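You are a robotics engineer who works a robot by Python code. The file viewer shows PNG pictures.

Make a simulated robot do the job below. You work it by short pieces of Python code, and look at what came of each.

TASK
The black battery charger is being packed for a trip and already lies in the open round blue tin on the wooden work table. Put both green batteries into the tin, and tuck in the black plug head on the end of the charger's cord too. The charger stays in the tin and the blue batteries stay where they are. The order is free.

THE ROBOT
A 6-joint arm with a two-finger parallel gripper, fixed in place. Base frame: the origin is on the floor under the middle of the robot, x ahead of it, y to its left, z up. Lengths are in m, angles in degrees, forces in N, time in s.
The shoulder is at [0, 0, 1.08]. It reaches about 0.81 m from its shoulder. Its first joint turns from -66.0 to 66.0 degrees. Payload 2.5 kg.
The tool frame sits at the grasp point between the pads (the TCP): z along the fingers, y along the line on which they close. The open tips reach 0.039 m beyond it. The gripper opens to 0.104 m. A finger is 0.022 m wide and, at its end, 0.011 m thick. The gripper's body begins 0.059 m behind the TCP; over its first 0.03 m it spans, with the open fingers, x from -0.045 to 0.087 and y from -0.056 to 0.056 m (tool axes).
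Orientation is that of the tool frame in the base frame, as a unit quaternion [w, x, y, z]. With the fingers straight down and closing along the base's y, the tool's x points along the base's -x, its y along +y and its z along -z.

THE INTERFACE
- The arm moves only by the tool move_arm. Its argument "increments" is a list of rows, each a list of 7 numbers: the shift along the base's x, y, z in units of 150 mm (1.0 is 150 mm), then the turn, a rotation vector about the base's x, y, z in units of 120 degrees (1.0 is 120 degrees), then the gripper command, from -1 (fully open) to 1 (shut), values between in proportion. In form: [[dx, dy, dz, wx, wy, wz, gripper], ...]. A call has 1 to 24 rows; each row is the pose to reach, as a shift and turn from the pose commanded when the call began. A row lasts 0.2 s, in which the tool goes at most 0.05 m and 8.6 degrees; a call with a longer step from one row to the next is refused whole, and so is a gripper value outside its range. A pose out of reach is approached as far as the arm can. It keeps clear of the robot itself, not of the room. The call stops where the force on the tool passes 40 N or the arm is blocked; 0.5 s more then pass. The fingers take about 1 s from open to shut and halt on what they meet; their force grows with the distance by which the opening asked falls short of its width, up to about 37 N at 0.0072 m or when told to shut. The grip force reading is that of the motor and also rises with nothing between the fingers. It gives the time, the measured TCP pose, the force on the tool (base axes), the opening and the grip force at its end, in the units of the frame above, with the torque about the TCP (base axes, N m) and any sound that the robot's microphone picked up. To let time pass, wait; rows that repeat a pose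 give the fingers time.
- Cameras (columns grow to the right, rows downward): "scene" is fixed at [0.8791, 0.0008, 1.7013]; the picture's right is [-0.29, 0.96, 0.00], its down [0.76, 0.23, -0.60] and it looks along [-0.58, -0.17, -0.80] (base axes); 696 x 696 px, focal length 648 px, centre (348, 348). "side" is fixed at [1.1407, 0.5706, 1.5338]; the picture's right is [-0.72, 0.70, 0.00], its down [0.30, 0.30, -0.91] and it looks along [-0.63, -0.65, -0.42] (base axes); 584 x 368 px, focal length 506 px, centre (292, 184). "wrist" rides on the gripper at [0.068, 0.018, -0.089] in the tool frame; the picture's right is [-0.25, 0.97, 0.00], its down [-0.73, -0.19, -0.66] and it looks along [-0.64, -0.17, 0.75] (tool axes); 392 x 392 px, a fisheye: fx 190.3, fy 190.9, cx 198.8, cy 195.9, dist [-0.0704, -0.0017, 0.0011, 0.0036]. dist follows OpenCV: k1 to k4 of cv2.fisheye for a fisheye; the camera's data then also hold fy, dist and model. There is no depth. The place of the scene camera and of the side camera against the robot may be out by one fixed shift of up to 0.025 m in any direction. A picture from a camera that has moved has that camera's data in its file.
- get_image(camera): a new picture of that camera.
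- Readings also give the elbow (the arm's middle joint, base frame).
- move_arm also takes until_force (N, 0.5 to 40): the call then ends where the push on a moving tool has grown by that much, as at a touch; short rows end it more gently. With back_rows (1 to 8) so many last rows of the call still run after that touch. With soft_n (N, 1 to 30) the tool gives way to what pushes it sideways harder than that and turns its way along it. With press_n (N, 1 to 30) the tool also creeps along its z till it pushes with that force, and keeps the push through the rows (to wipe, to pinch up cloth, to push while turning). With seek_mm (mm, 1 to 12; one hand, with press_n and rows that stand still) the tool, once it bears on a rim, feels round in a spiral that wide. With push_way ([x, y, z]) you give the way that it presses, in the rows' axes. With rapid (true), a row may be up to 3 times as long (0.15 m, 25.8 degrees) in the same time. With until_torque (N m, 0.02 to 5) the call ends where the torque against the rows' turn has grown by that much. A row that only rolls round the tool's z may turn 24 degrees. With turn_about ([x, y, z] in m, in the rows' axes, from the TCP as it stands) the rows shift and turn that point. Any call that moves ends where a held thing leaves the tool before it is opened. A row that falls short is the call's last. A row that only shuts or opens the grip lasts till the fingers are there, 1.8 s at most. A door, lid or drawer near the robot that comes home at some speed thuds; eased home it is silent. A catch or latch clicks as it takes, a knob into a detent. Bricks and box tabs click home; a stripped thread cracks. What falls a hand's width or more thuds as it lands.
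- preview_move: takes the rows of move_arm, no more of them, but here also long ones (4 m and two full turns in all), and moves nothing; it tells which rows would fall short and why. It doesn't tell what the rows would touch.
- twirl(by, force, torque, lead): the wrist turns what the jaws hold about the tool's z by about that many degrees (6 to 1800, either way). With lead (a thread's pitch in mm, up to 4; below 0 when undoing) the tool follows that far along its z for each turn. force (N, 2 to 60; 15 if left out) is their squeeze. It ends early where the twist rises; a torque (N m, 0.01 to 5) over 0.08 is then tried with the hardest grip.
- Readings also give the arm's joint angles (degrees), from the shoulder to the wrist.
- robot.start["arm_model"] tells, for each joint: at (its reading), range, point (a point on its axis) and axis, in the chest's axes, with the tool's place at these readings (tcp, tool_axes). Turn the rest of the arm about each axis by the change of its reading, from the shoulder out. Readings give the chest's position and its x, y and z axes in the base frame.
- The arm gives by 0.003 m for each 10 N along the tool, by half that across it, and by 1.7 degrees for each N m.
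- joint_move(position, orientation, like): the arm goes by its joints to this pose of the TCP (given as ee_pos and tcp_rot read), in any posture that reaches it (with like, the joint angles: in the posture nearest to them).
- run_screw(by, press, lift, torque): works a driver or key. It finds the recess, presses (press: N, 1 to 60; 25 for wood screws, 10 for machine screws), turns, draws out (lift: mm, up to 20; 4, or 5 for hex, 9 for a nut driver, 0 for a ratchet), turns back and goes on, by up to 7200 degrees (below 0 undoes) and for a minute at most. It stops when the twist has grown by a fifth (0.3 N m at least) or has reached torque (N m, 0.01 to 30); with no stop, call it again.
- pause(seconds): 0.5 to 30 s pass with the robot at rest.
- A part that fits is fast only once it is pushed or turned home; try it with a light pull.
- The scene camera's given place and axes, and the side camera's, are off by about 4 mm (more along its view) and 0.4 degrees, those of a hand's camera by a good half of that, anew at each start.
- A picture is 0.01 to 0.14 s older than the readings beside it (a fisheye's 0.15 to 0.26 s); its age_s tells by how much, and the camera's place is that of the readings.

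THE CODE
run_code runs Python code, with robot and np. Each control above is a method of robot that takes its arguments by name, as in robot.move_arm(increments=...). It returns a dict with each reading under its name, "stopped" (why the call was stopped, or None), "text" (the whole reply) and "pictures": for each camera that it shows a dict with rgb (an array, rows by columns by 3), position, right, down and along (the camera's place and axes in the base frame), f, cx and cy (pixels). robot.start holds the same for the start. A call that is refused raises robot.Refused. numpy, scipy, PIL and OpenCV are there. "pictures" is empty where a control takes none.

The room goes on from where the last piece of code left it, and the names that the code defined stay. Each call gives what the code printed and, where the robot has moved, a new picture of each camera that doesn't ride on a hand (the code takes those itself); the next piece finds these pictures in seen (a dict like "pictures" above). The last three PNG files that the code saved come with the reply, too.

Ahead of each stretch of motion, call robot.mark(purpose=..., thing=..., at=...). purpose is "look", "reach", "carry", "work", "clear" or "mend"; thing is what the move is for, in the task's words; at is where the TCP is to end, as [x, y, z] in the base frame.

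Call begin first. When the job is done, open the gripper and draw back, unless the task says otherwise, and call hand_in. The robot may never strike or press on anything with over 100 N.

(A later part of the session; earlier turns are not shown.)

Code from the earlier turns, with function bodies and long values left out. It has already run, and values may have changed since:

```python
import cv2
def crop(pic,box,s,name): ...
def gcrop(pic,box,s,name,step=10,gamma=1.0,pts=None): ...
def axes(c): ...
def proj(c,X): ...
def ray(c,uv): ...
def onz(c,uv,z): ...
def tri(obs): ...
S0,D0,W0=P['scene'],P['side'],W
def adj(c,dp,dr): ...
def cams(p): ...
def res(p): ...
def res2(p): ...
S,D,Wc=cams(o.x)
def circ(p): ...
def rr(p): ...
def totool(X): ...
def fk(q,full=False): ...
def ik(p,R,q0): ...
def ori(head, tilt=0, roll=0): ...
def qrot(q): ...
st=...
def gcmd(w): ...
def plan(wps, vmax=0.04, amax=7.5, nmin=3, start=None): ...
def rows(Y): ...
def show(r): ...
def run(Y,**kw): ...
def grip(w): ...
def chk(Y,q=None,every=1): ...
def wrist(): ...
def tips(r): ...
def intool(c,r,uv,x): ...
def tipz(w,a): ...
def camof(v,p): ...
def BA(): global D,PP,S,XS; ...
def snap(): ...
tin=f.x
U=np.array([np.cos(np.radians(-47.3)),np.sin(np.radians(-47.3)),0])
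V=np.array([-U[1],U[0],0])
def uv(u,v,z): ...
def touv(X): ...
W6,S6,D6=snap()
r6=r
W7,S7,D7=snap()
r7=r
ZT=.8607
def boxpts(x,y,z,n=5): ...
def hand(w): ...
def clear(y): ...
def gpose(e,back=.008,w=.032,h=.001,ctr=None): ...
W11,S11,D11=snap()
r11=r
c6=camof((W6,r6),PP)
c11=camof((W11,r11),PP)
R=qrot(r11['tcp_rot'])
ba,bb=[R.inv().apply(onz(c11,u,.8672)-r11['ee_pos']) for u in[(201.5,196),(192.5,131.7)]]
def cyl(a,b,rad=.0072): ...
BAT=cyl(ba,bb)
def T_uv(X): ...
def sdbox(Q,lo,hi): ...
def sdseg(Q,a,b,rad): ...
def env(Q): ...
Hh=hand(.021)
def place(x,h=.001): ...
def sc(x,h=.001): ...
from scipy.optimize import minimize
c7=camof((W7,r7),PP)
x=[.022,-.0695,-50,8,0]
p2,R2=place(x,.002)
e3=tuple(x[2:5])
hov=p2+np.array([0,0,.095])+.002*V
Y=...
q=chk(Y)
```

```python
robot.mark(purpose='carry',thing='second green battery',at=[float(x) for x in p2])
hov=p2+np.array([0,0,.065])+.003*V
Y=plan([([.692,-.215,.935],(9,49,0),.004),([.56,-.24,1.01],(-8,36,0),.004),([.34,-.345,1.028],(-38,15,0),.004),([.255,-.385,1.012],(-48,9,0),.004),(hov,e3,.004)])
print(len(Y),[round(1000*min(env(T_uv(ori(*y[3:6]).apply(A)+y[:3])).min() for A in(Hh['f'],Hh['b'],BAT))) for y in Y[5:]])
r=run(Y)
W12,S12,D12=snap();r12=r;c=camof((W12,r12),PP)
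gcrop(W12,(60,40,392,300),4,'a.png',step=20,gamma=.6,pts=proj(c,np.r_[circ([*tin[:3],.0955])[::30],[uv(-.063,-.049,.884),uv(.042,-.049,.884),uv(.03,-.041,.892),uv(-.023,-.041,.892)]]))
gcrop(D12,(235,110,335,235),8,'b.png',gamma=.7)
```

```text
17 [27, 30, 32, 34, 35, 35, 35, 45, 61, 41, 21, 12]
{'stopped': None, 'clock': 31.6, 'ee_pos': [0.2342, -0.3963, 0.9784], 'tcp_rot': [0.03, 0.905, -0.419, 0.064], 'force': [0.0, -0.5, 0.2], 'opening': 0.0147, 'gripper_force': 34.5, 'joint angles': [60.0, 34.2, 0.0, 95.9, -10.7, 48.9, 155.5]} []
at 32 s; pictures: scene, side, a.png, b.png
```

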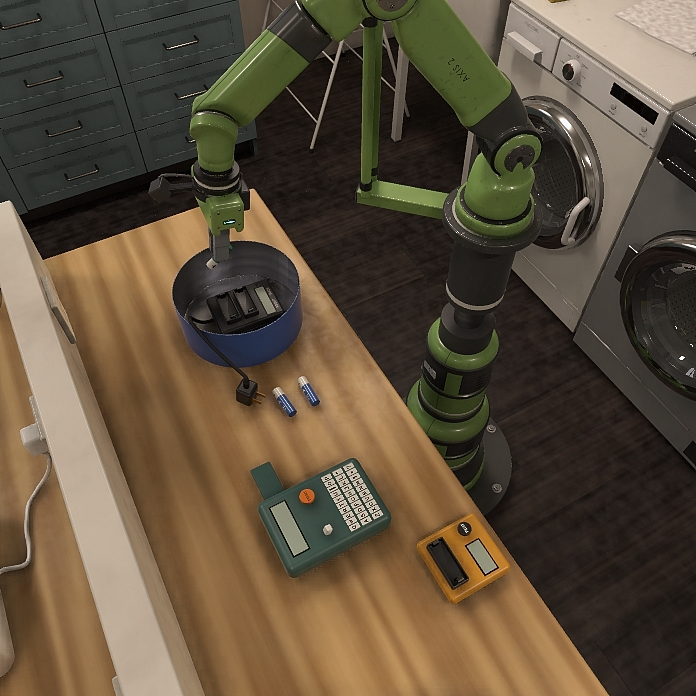

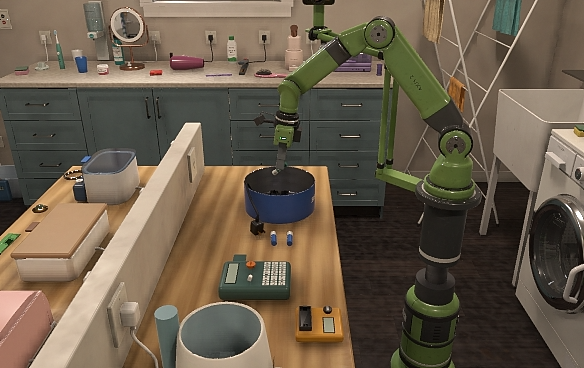

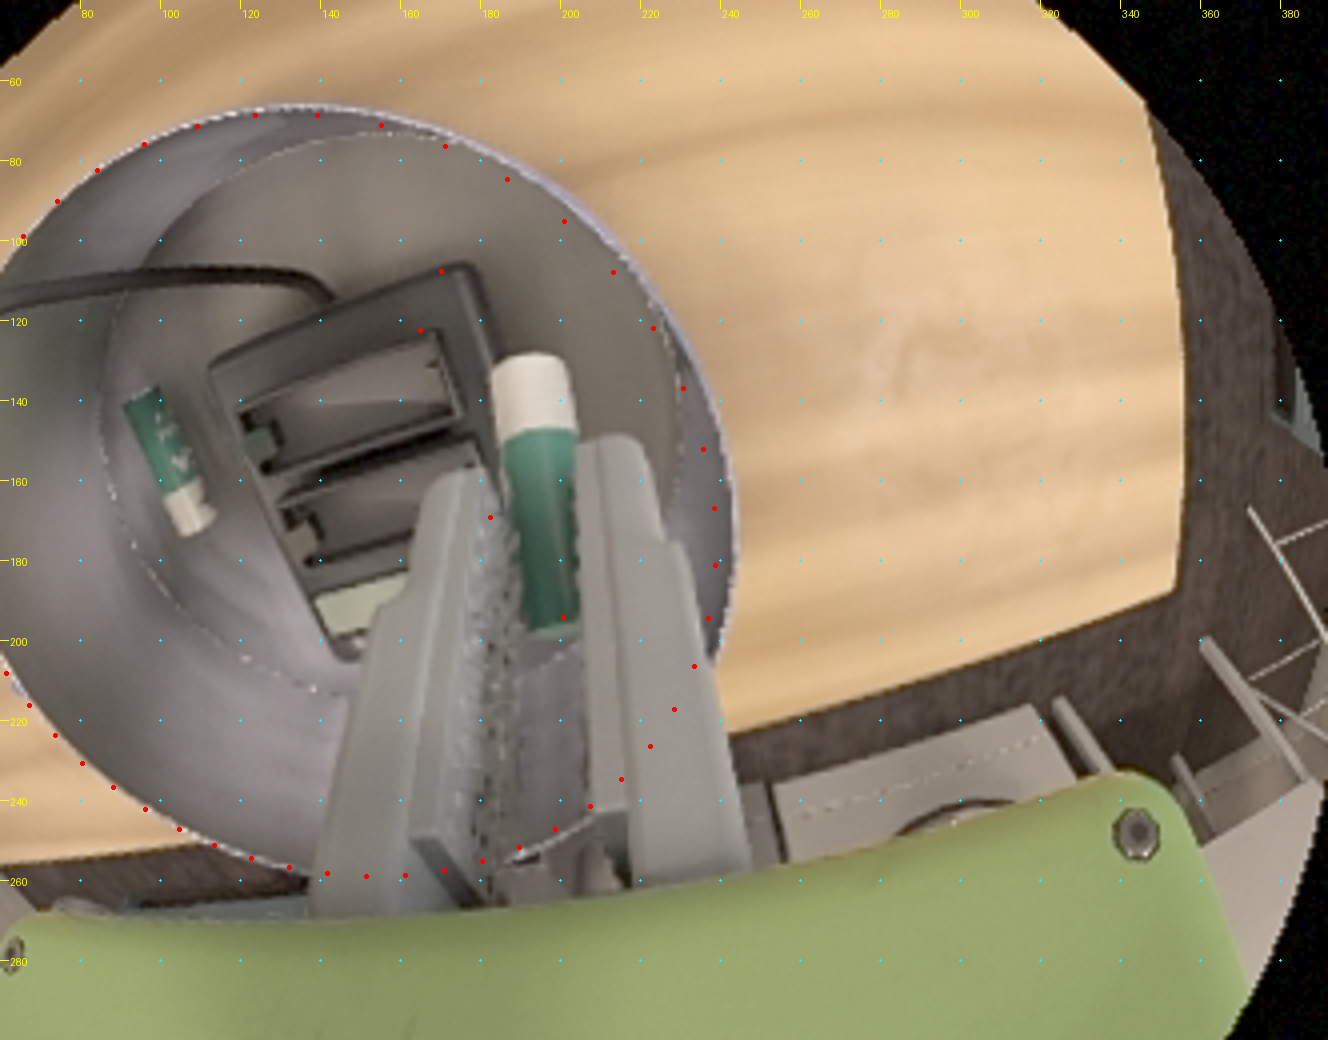

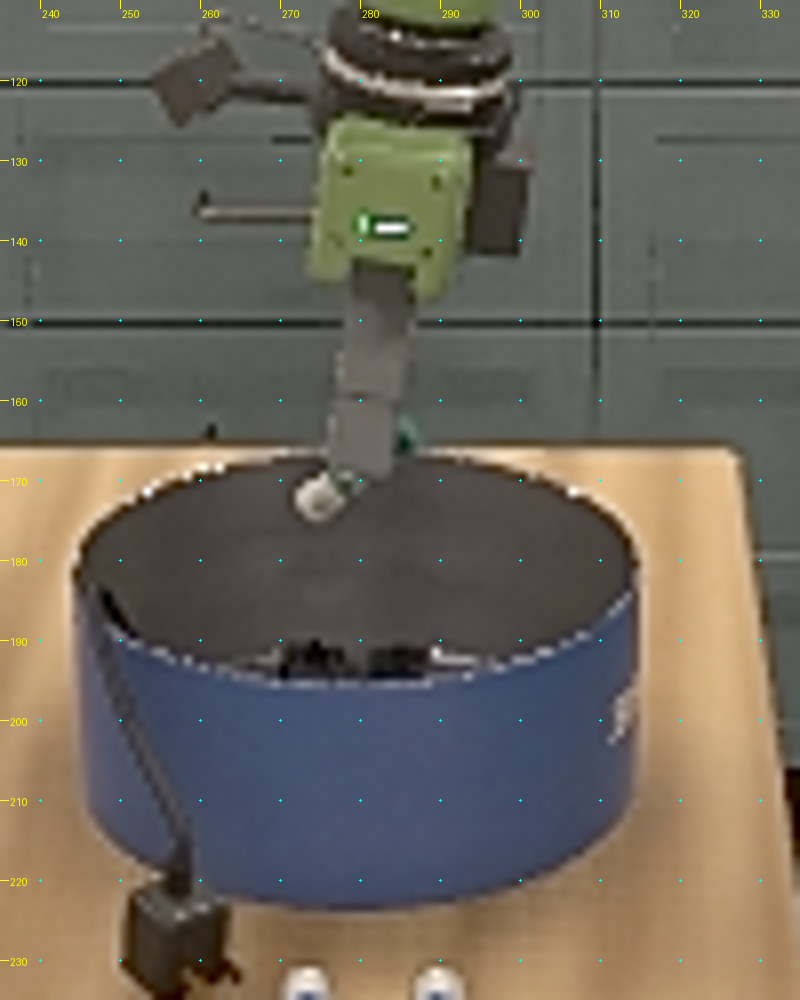

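```python
print([touv(onz(c,b,.9446)) for b in[(233,136),(241.5,160),(243.5,180)]],touv(onz(c,(178.5,105.5),.882)),touv(onz(c,(170,122),.892)))
t2=p2-.003*V+np.array([0,0,-.004])
robot.mark(purpose='carry',thing='second green battery',at=[float(x) for x in t2])
r=run(np.array([np.r_[t2+[0,0,.033],e3,.004],np.r_[t2,e3,.004]]),until_force=2)
print(touv(r['ee_pos']))
W13,S13,D13=snap();r13=r
gcrop(W13,(60,40,392,300),3,'a.png',step=20,gamma=.6);gcrop(S13,(165,200,315,380),5,'b.png',gamma=.6)
```

```text
[array([ 0.0136, -0.0962,  0.9446]), array([-0.0057, -0.0982,  0.9446]), array([-0.0225, -0.0966,  0.9446])] [ 0.0416 -0.0571  0.882 ] [ 0.0289 -0.0456  0.892 ]
clock: 35.2
ee_pos: [0.2325, -0.4021, 0.9135]
tcp_rot: [0.03, 0.905, -0.419, 0.064]
force: [-0.3, 0.2, 0.5]
moment: [0.03, 0.0, 0.01]
opening: 0.0147
gripper_force: 34.1
joint angles: [60.7, 41.6, 0.0, 98.1, -6.8, 37.5, 157.1]
elbow: [0.1132, -0.2075, 1.3089]
joints allow a turn about the tool's z of: [10.0, -330.0]
chest position: [0.0008, -0.0009, 1.0797]
chest axes: [[1.0, 0.0, 0.0], [0.0, 1.0, 0.0], [0.0, 0.0, 1.0]]
stopped in row 2: the force on the tool changed by as much as was asked; the commanded pose now lies on the row's line, as far along as the tool got
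{'stopped': "stopped in row 2: the force on the tool changed by as much as was asked; the commanded pose now lies on the row's line, as far along as the tool got", 'clock': 35.2, 'ee_pos': [0.2325, -0.4021, 0.9135], 'tcp_rot': [0.03, 0.905, -0.419, 0.064], 'force': [-0.3, 0.2, 0.5], 'opening': 0.0147, 'gripper_force': 34.1, 'joint angles': [60.7, 41.6, 0.0, 98.1, -6.8, 37.5, 157.1]} []
[ 0.0007 -0.0714  0.9135]
at 35 s; pictures: scene, side, a.png, b.png
```

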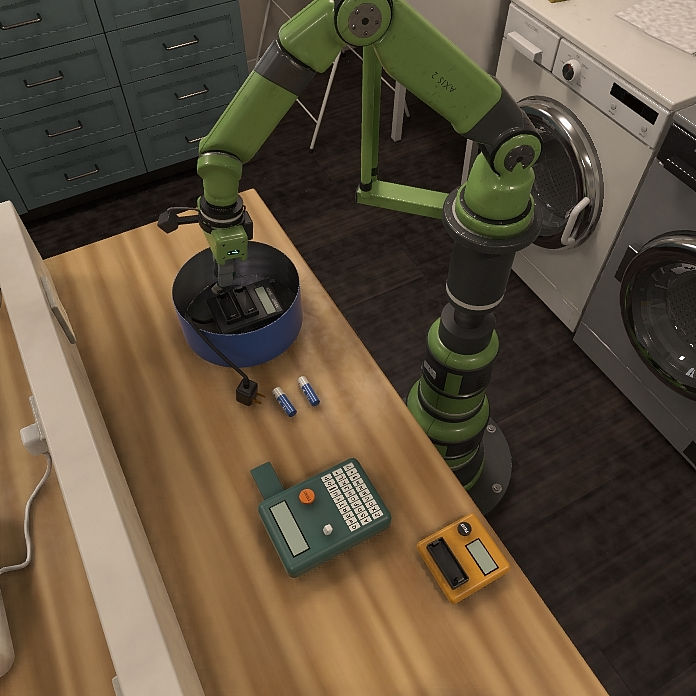

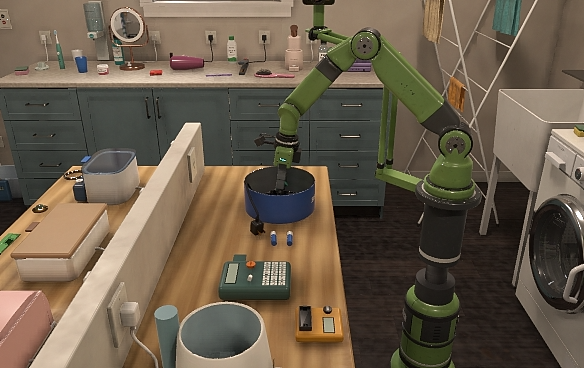

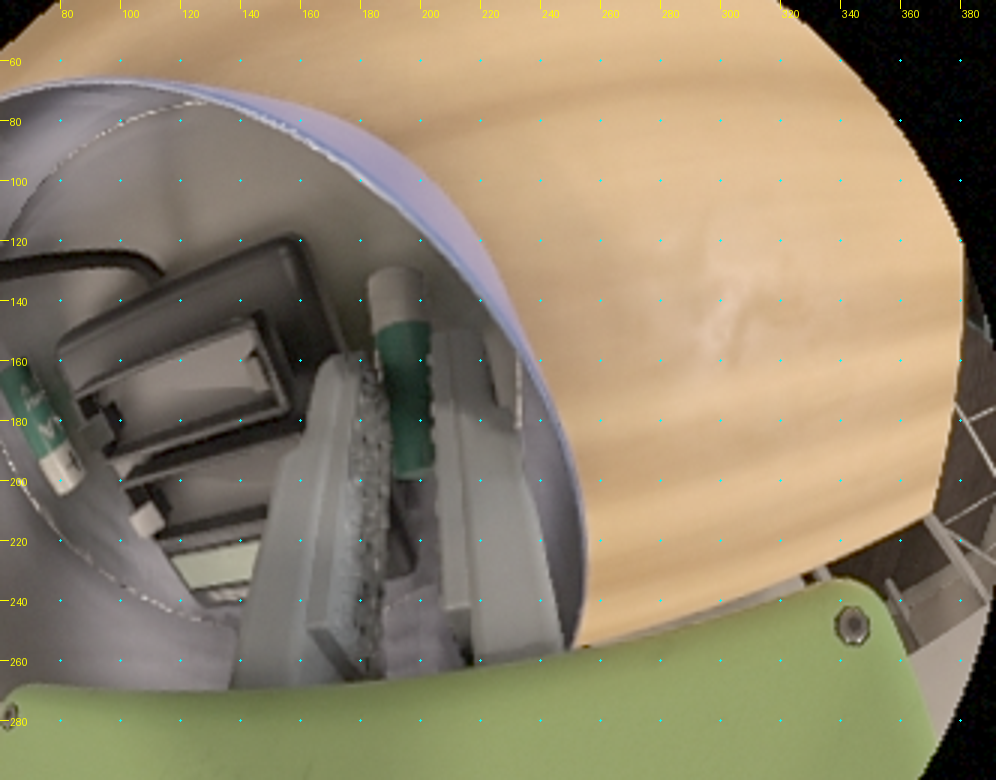

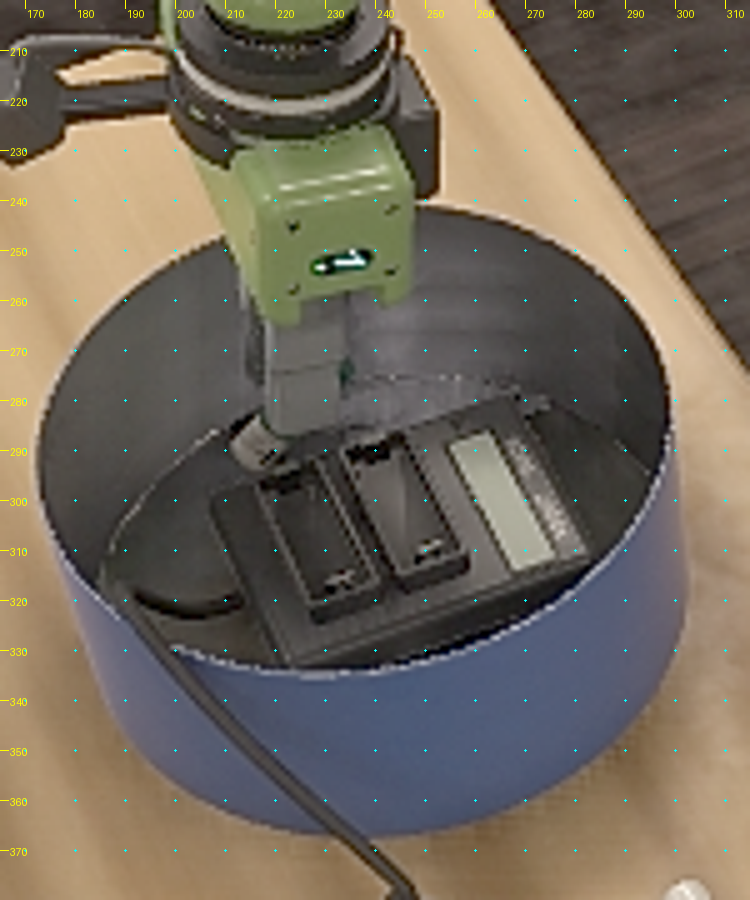

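```python
p=st['p'].copy();up=p+np.array([0,0,.072])+.006*V
robot.mark(purpose='clear',thing='second green battery',at=[float(x) for x in up])
r=grip(.021)
r=run(plan([(up,e3,.021)],vmax=.035))
W14,S14,D14=snap();r14=r
gcrop(W14,(60,40,392,300),3,'a.png',step=20,gamma=.6);gcrop(S14,(165,220,325,430),5,'b.png',gamma=.6)
plug=np.array([.4242,-.2866,.894]);e4=(86,0,0)
Y=plan([([.28,-.37,1.003],(-15,5,0),.028),([.405,-.297,1.0],(68,0,0),.046),([plug[0],plug[1],.95],e4,.05)])
chk(Y,every=3);print(len(Y),robot.preview_move(increments=rows(Y))['text'])
print([round(1000*min(env(T_uv(ori(*y[3:6]).apply(A)+y[:3])).min() for A in hand(y[6]).values())) for y in Y])
```

```text
{'stopped': None, 'clock': 36.0, 'ee_pos': [0.2321, -0.4018, 0.9135], 'tcp_rot': [0.033, 0.903, -0.424, 0.061], 'force': [0.0, 0.3, -0.3], 'opening': 0.0212, 'gripper_force': 0.0, 'joint angles': [60.4, 41.6, 0.0, 98.1, -7.9, 37.6, 158.7]} []
{'stopped': None, 'clock': 37.4, 'ee_pos': [0.2363, -0.3957, 0.9865], 'tcp_rot': [0.033, 0.903, -0.423, 0.062], 'force': [-0.2, -1.1, 0.0], 'opening': 0.0212, 'gripper_force': 0.2, 'joint angles': [59.6, 33.4, 0.0, 95.3, -12.0, 50.5, 156.4]} []
[  0.239  -0.396   0.987 -47.983   7.812   0.      0.021] [ 60.  34.   0.  95. -11.  51. 153.] 0.0
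[  0.262  -0.381   0.999 -28.672   6.08    0.      0.025] [ 57.  34.   0.  92. -12.  58. 134.] 0.0
[ 0.291 -0.363  1.003 -7.033  4.399  0.     0.03 ] [ 53.  35.   0.  88. -13.  63. 115.] 0.0
[ 0.325 -0.343  1.003 14.602  2.657  0.     0.034] [ 48.  37.   0.  84. -16.  68.  98.] 0.0
[ 0.36  -0.323  1.002 36.249  1.091  0.     0.039] [ 42.  40.   0.  79. -19.  72.  81.] 0.0
[ 0.392 -0.304  1.001 57.93   0.125  0.     0.044] [ 38.  42.   0.  75. -21.  75.  63.] 0.0
[ 0.418 -0.29   0.973 79.633  0.     0.     0.049] [ 35.  46.   0.  72. -20.  72.  46.] 0.0
[ 0.424 -0.287  0.95  86.     0.     0.     0.05 ] [ 34.  49.   0.  73. -19.  69.  41.] 0.0
21 every row is in reach
[18, 24, 34, 44, 53, 60, 62, 55, 46, 40, 36, 30, 28, 28, 27, 26, 26, 20, -2, -19, -25]
at 37 s; pictures: scene, side, a.png, b.png
```

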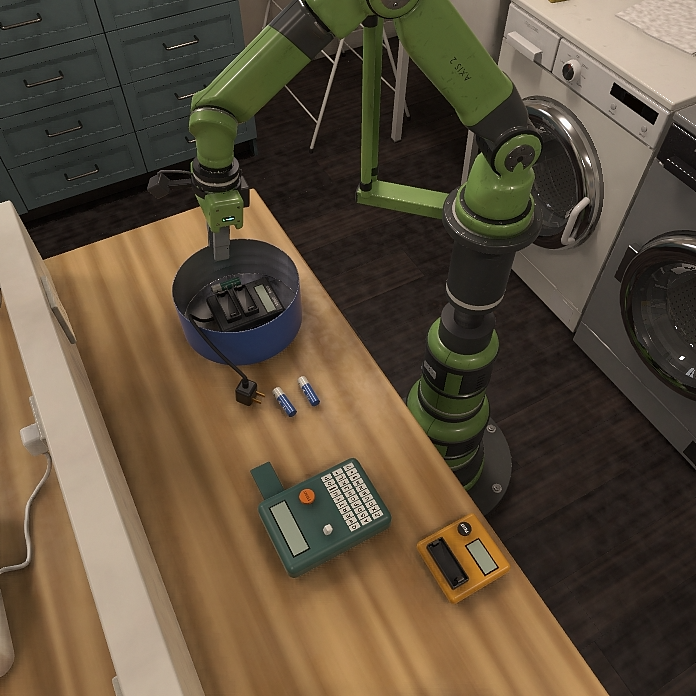

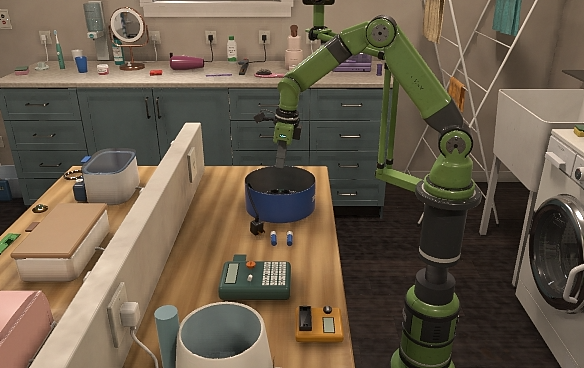

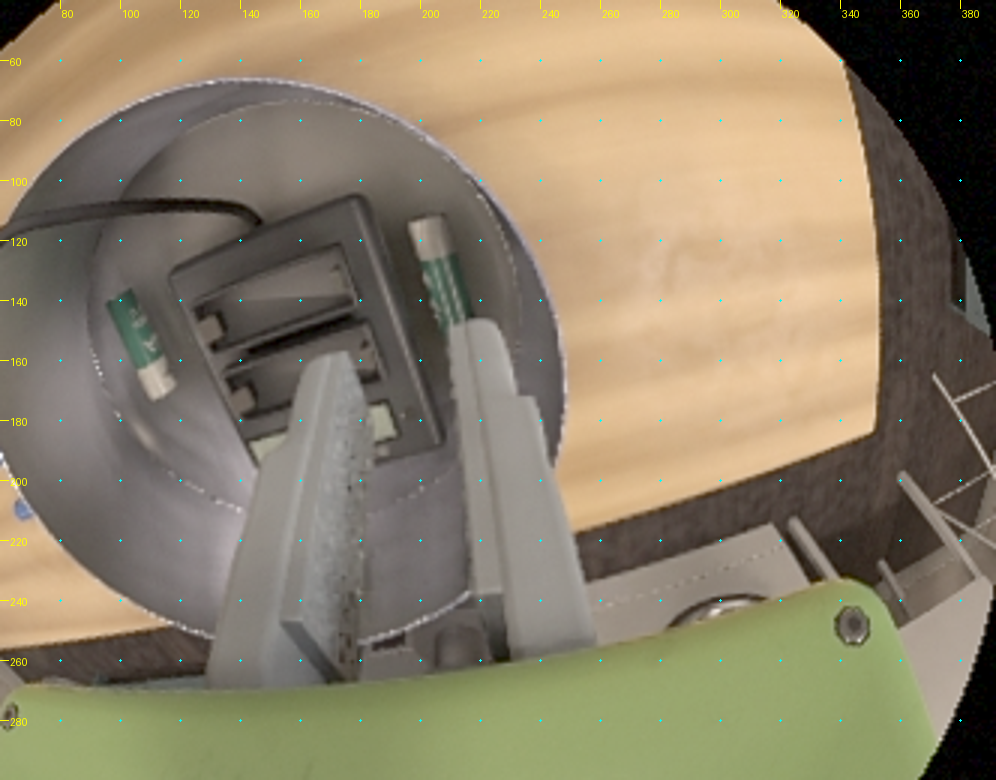

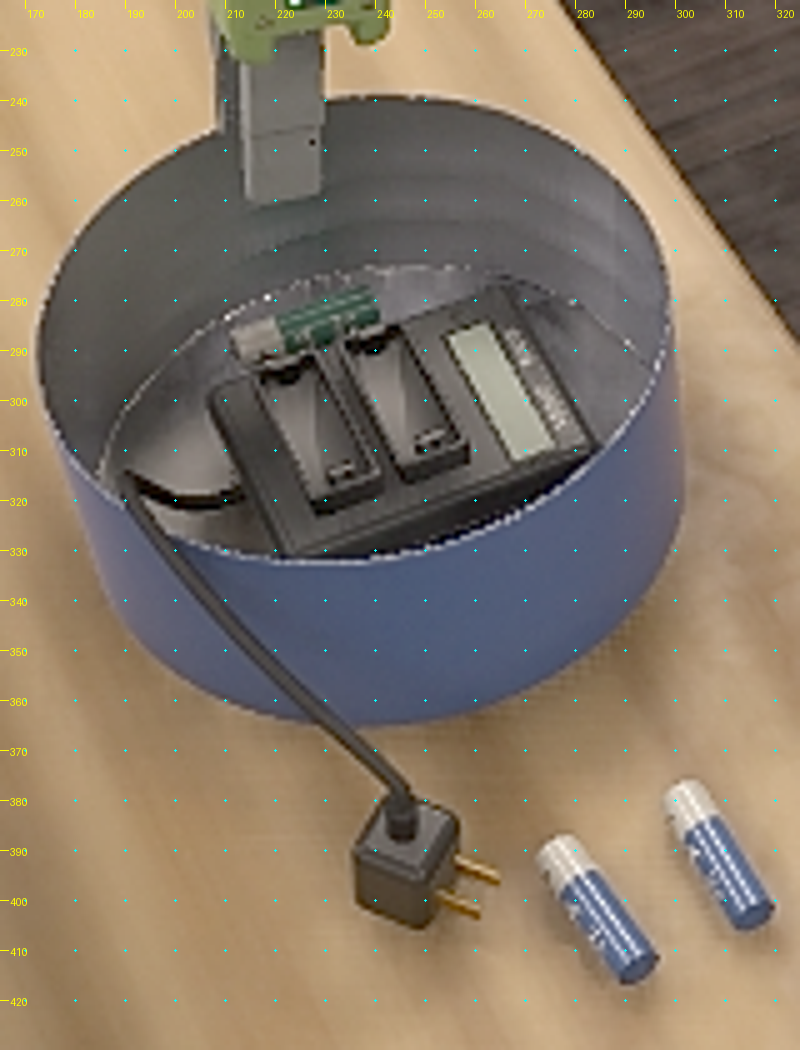

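```python
def shift(A,B,box):
    a=cv2.cvtColor(A['rgb'],cv2.COLOR_RGB2GRAY).astype(np.float32);b=cv2.cvtColor(B['rgb'],cv2.COLOR_RGB2GRAY).astype(np.float32)
    M=np.eye(2,3,dtype=np.float32);x0,y0,x1,y1=box
    _,M=cv2.findTransformECC(a[y0:y1,x0:x1],b[y0:y1,x0:x1],M,cv2.MOTION_TRANSLATION);return M[:,2]
d=shift(S0,S14,(245,285,280,325));dX=onz(S,np.array([262,300])+d,.885)-onz(S,(262,300),.885);print(d,dX)
tin0=tin.copy();tin=tin+np.r_[dX[:2],0,0]
robot.mark(purpose='reach',thing='black plug head',at=[float(plug[0]),float(plug[1]),.903])
r=run(Y)
W15,S15,D15=snap();r15=r;c=camof((W15,r15),PP)
gcrop(W15,(100,60,320,280),5,'a.png',gamma=.6,pts=proj(c,plug));gcrop(D15,(220,160,320,260),9,'b.png',gamma=.7)
```

```text
[-0.3033 -2.0829] [-0.0041 -0.0021  0.    ]
{'stopped': None, 'clock': 42.1, 'ee_pos': [0.4223, -0.2863, 0.9499], 'tcp_rot': [0.002, 0.732, 0.681, -0.003], 'force': [0.4, 0.4, -0.1], 'opening': 0.0495, 'gripper_force': 0.2, 'joint angles': [33.8, 48.6, 0.0, 73.2, -19.1, 68.1, 41.8]} []
at 42 s; pictures: scene, side, a.png, b.png
```

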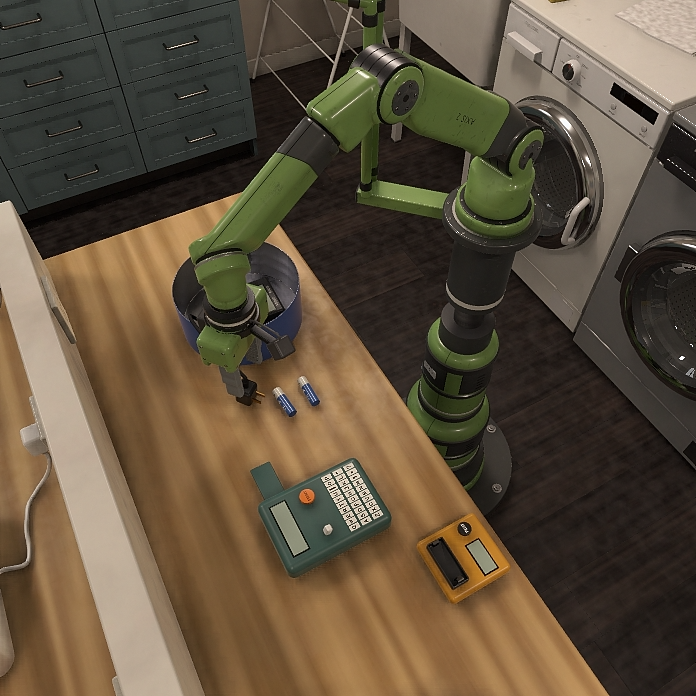

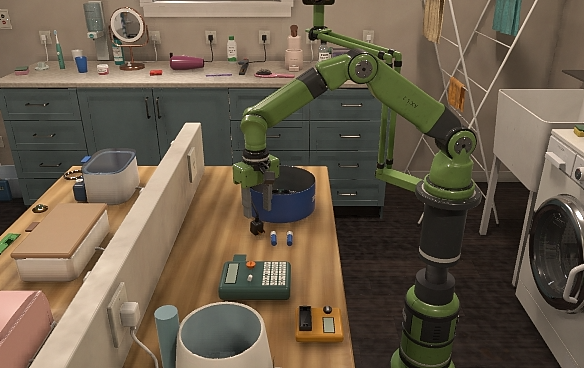

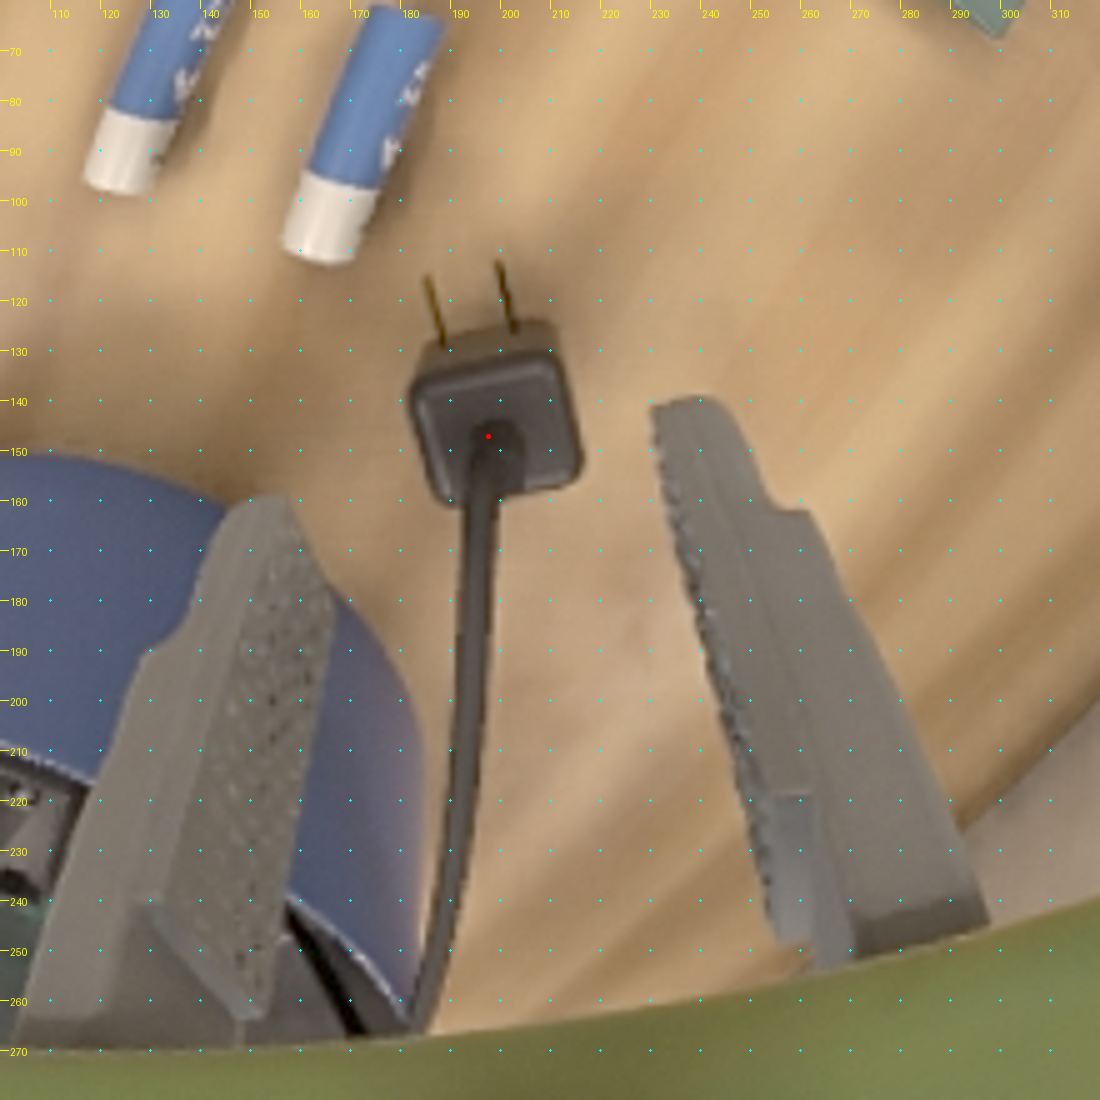

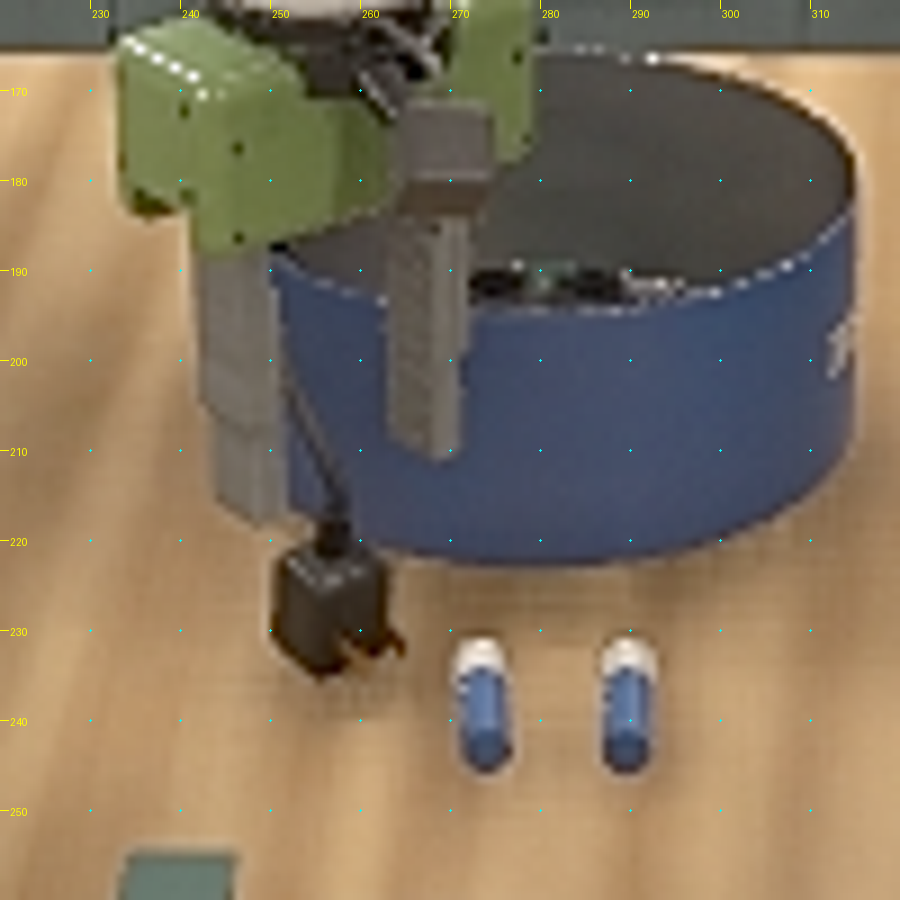

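```python
cs_=np.array([onz(c,u,.8925) for u in[(181,135.7),(211.5,129),(217.5,156.2),(187.3,162)]]);m=cs_.mean(0);print(cs_,m)
robot.mark(purpose='reach',thing='black plug head',at=[float(m[0]),float(m[1]),.902])
r=run(np.array([np.r_[m[0]+.0005,m[1],.93,85.5,0,0,.05],np.r_[m[0]+.0005,m[1],.902,85.5,0,0,.05]]),until_force=2.5)
W16,S16,D16=snap();r16=r
gcrop(W16,(100,60,320,280),4,'a.png',gamma=.6);gcrop(D16,(220,160,320,260),8,'b.png',gamma=.7)
```

```text
[[ 0.4146 -0.2725  0.8925]
 [ 0.4397 -0.2748  0.8925]
 [ 0.4373 -0.3008  0.8925]
 [ 0.4106 -0.298   0.8925]] [ 0.4256 -0.2865  0.8925]
{'stopped': None, 'clock': 44.5, 'ee_pos': [0.4245, -0.2843, 0.9014], 'tcp_rot': [0.003, 0.735, 0.678, -0.003], 'force': [-0.3, -0.4, -0.5], 'opening': 0.0495, 'gripper_force': 0.1, 'joint angles': [33.6, 53.4, 0.0, 74.7, -16.7, 60.5, 45.0]} []
at 45 s; pictures: scene, side, a.png, b.png
```

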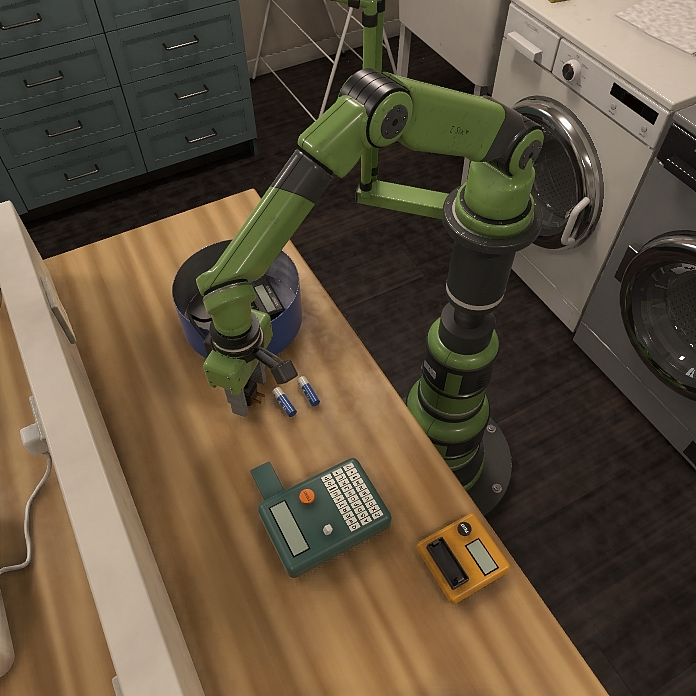

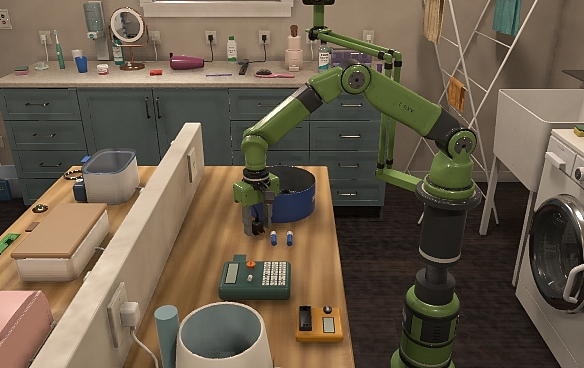

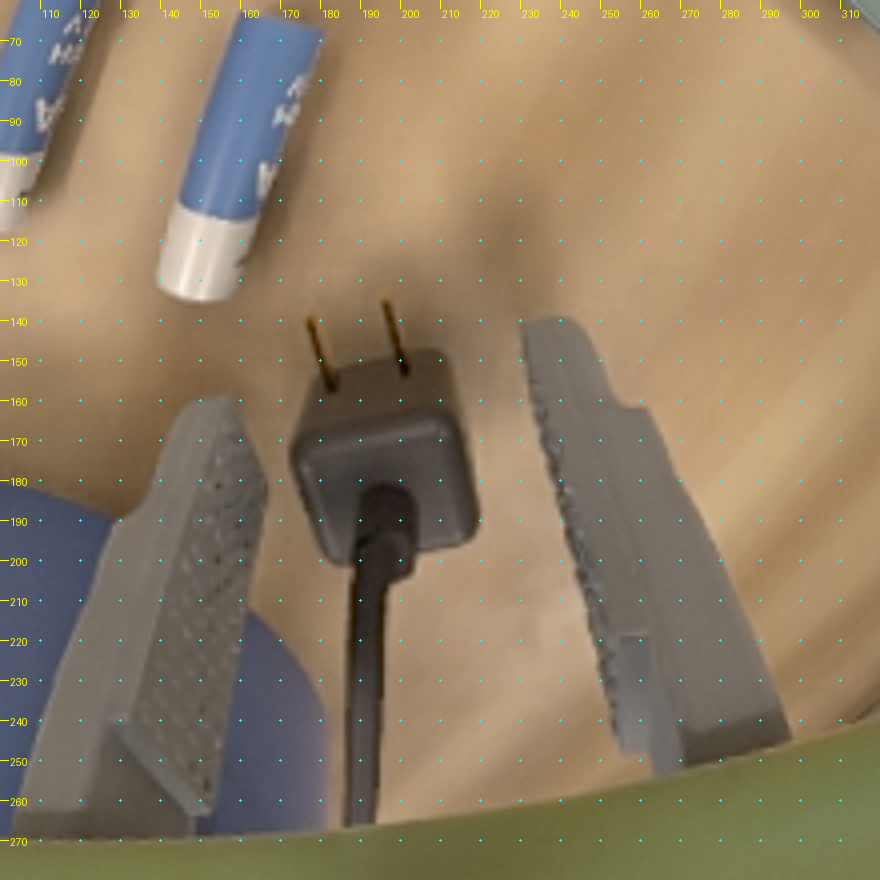

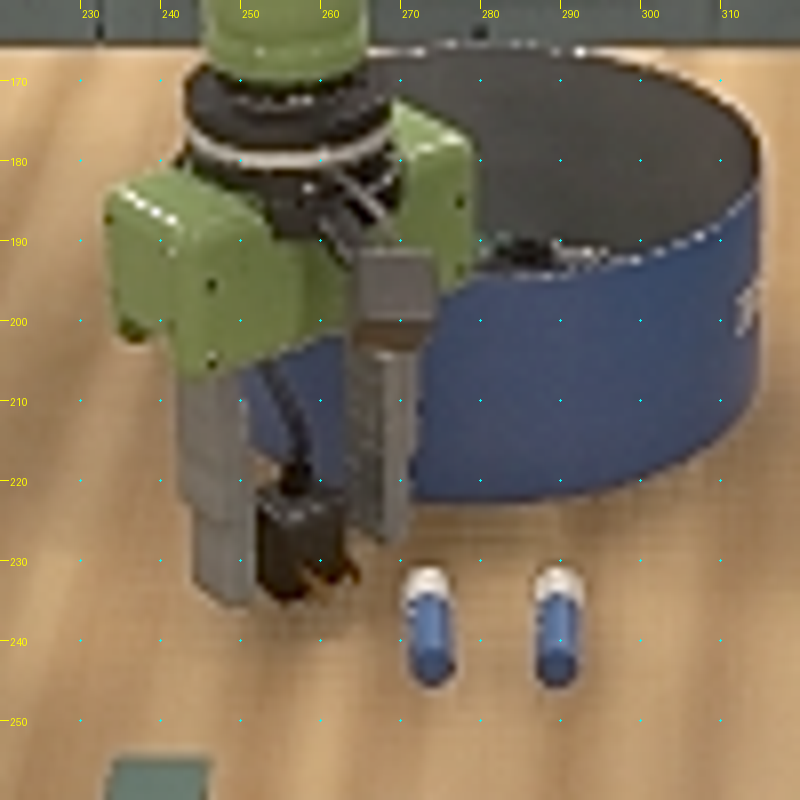

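```python
r=grip(.016)
W17,S17,D17=snap();r17=r;c=camof((W17,r17),PP)
gcrop(W17,(100,60,320,280),4,'a.png',gamma=.6)
wp=r['opening'];zb=r['ee_pos'][2]-ZT
PL=np.r_[boxpts((-.0145,.0115),(-.013,.013),(zb-.034,zb),7),boxpts((.0115,.025),(-.007,.007),(zb-.016,zb-.008))]
Hp=hand(wp+.007);tz=tipz(wp+.007,.16);w2=wp/2+.0035
Hp['f']=np.r_[boxpts((-.011,.011),(w2,w2+.0135),(-.059,tz),9),boxpts((-.011,.011),(-w2-.0135,-w2),(-.059,tz),9)]
zp=.8625+zb
def scp(u,v,h):
    R=ori(h);p=uv(u,v,zp);return np.array([env(T_uv(R.apply(A)+p))[:3] for A in(Hp['f'],Hp['b'],PL)])
for h in(30,43,55,65,75,85,100,115,133):
    s=minimize(lambda z:-scp(z[0]/1000,z[1]/1000,h).min()*1000,[-32,53],method='Nelder-Mead');print(h,s.x.round(1),round(-s.fun,1))
c14=camof((W14,r14),PP);print(touv(onz(c14,(100,137.5),.869)),touv(onz(c14,(114,170),.869)),touv(onz(c14,(116.5,131),.883)))
```

```text
{'stopped': None, 'clock': 45.5, 'ee_pos': [0.4245, -0.2843, 0.901], 'tcp_rot': [0.003, 0.735, 0.678, -0.003], 'force': [0.0, 0.0, 0.3], 'opening': 0.0281, 'gripper_force': 36.7, 'joint angles': [33.6, 53.4, 0.0, 74.7, -16.7, 60.4, 45.0]} []
30 [-35.9  50.1] 1.5
43 [-39.1  48.3] 2.8
55 [-39.3  51.5] 3.6
65 [-38.6  54.6] 1.6
75 [-34.4  58.2] 1.3
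85 [-27.7  61.2] 1.2
100 [-22.7  62. ] -1.1
115 [-19.5  61.5] -2.4
133 [-19.6  60.2] -2.0
[0.0438 0.0593 0.869 ] [-0.0056  0.061   0.869 ] [0.042 0.025 0.883]
at 46 s; pictures: scene, side, a.png
```

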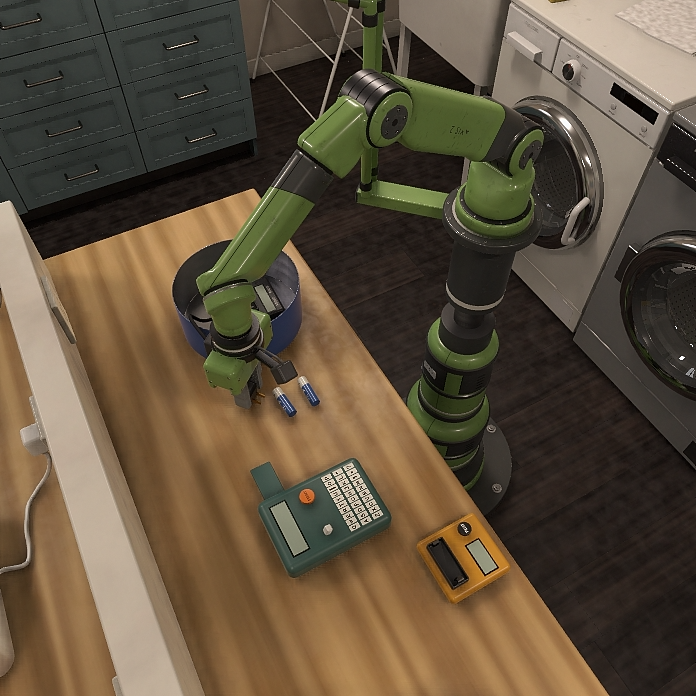

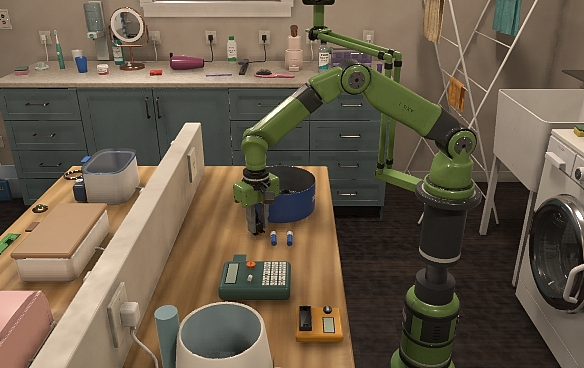

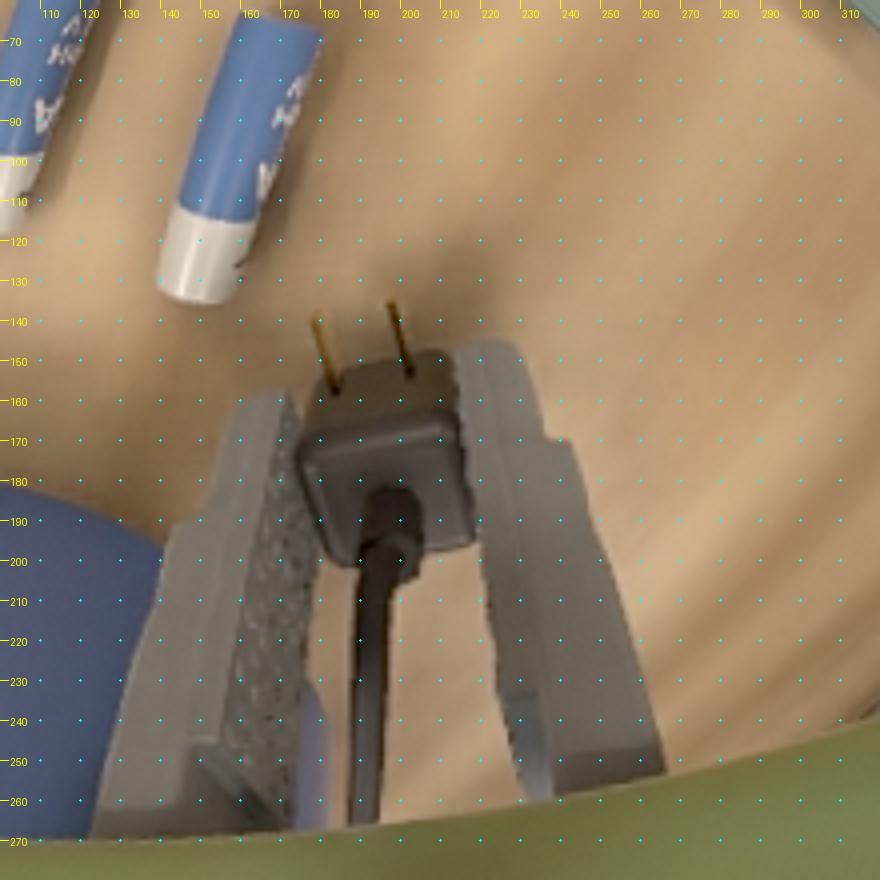

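```python
t3=uv(-.038,.05,zp);e5=(55,0,0)
Y=plan([([.418,-.289,.955],(82,0,0),.016),([.39,-.296,1.008],(75,0,0),.016),([.33,-.302,1.018],(62,0,0),.016),([t3[0]-.002,t3[1]-.003,1.005],e5,.016)],vmax=.026)
ex=uv(.043,-.01,.875)
for y in Y:
    X=ori(*y[3:6]).apply(np.r_[PL,Hp['f']])+y[:3];rr_=np.hypot(X[:,0]-tin[0],X[:,1]-tin[1])
    print(y[:4],round(np.linalg.norm(y[:3]+[0,0,.007]-ex),3),round(np.hypot(rr_-.097,np.maximum(0,X[:,2]-.945)).min(),3))
robot.mark(purpose='carry',thing='black plug head',at=[float(x) for x in t3])
r=run(Y)
W18,S18,D18=snap();r18=r;c=camof((W18,r18),PP)
foot=np.array([t3+ori(*e5).apply([x,y,zb]) for x,y in[(-.0145,-.014),(-.0145,.014),(.0115,-.014),(.0115,.014),(.025,.007),(.025,-.007)]])
gcrop(W18,(60,20,392,300),4,'a.png',step=20,gamma=.6,pts=proj(c,np.r_[foot,circ([*tin[:3],.0955])[::30]]));gcrop(D18,(225,110,335,235),8,'b.png',gamma=.6);gcrop(S18,(165,200,325,380),6,'c.png',gamma=.6)
```

```text
[ 0.4259 -0.2866  0.909  85.196 ] 0.169 0.032
[ 0.4241 -0.2872  0.9258 84.2537] 0.172 0.03
[ 0.4191 -0.2887  0.9502 82.4168] 0.177 0.025
[ 0.4122 -0.2907  0.9741 80.2814] 0.184 0.019
[ 0.4016 -0.2936  0.9964 77.7149] 0.191 0.023
[ 0.3824 -0.2972  1.0107 73.2188] 0.19 0.025
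[ 0.3582 -0.3003  1.0158 67.8028] 0.184 0.03
[ 0.3334 -0.302   1.018  62.6581] 0.179 0.033
[ 0.309  -0.3004  1.014  58.1953] 0.173 0.036
[ 0.2946 -0.2977  1.0077 55.8114] 0.17 0.031
[ 0.2894 -0.2965  1.005  55.    ] 0.168 0.029
{'stopped': None, 'clock': 48.2, 'ee_pos': [0.2867, -0.2944, 1.0032], 'tcp_rot': [0.002, 0.887, 0.461, -0.003], 'force': [1.0, -0.3, -0.1], 'opening': 0.0281, 'gripper_force': 37.1, 'joint angles': [45.5, 28.5, 0.0, 99.5, -16.8, 60.8, 63.4]} []
at 48 s; pictures: scene, side, a.png, b.png, c.png
```

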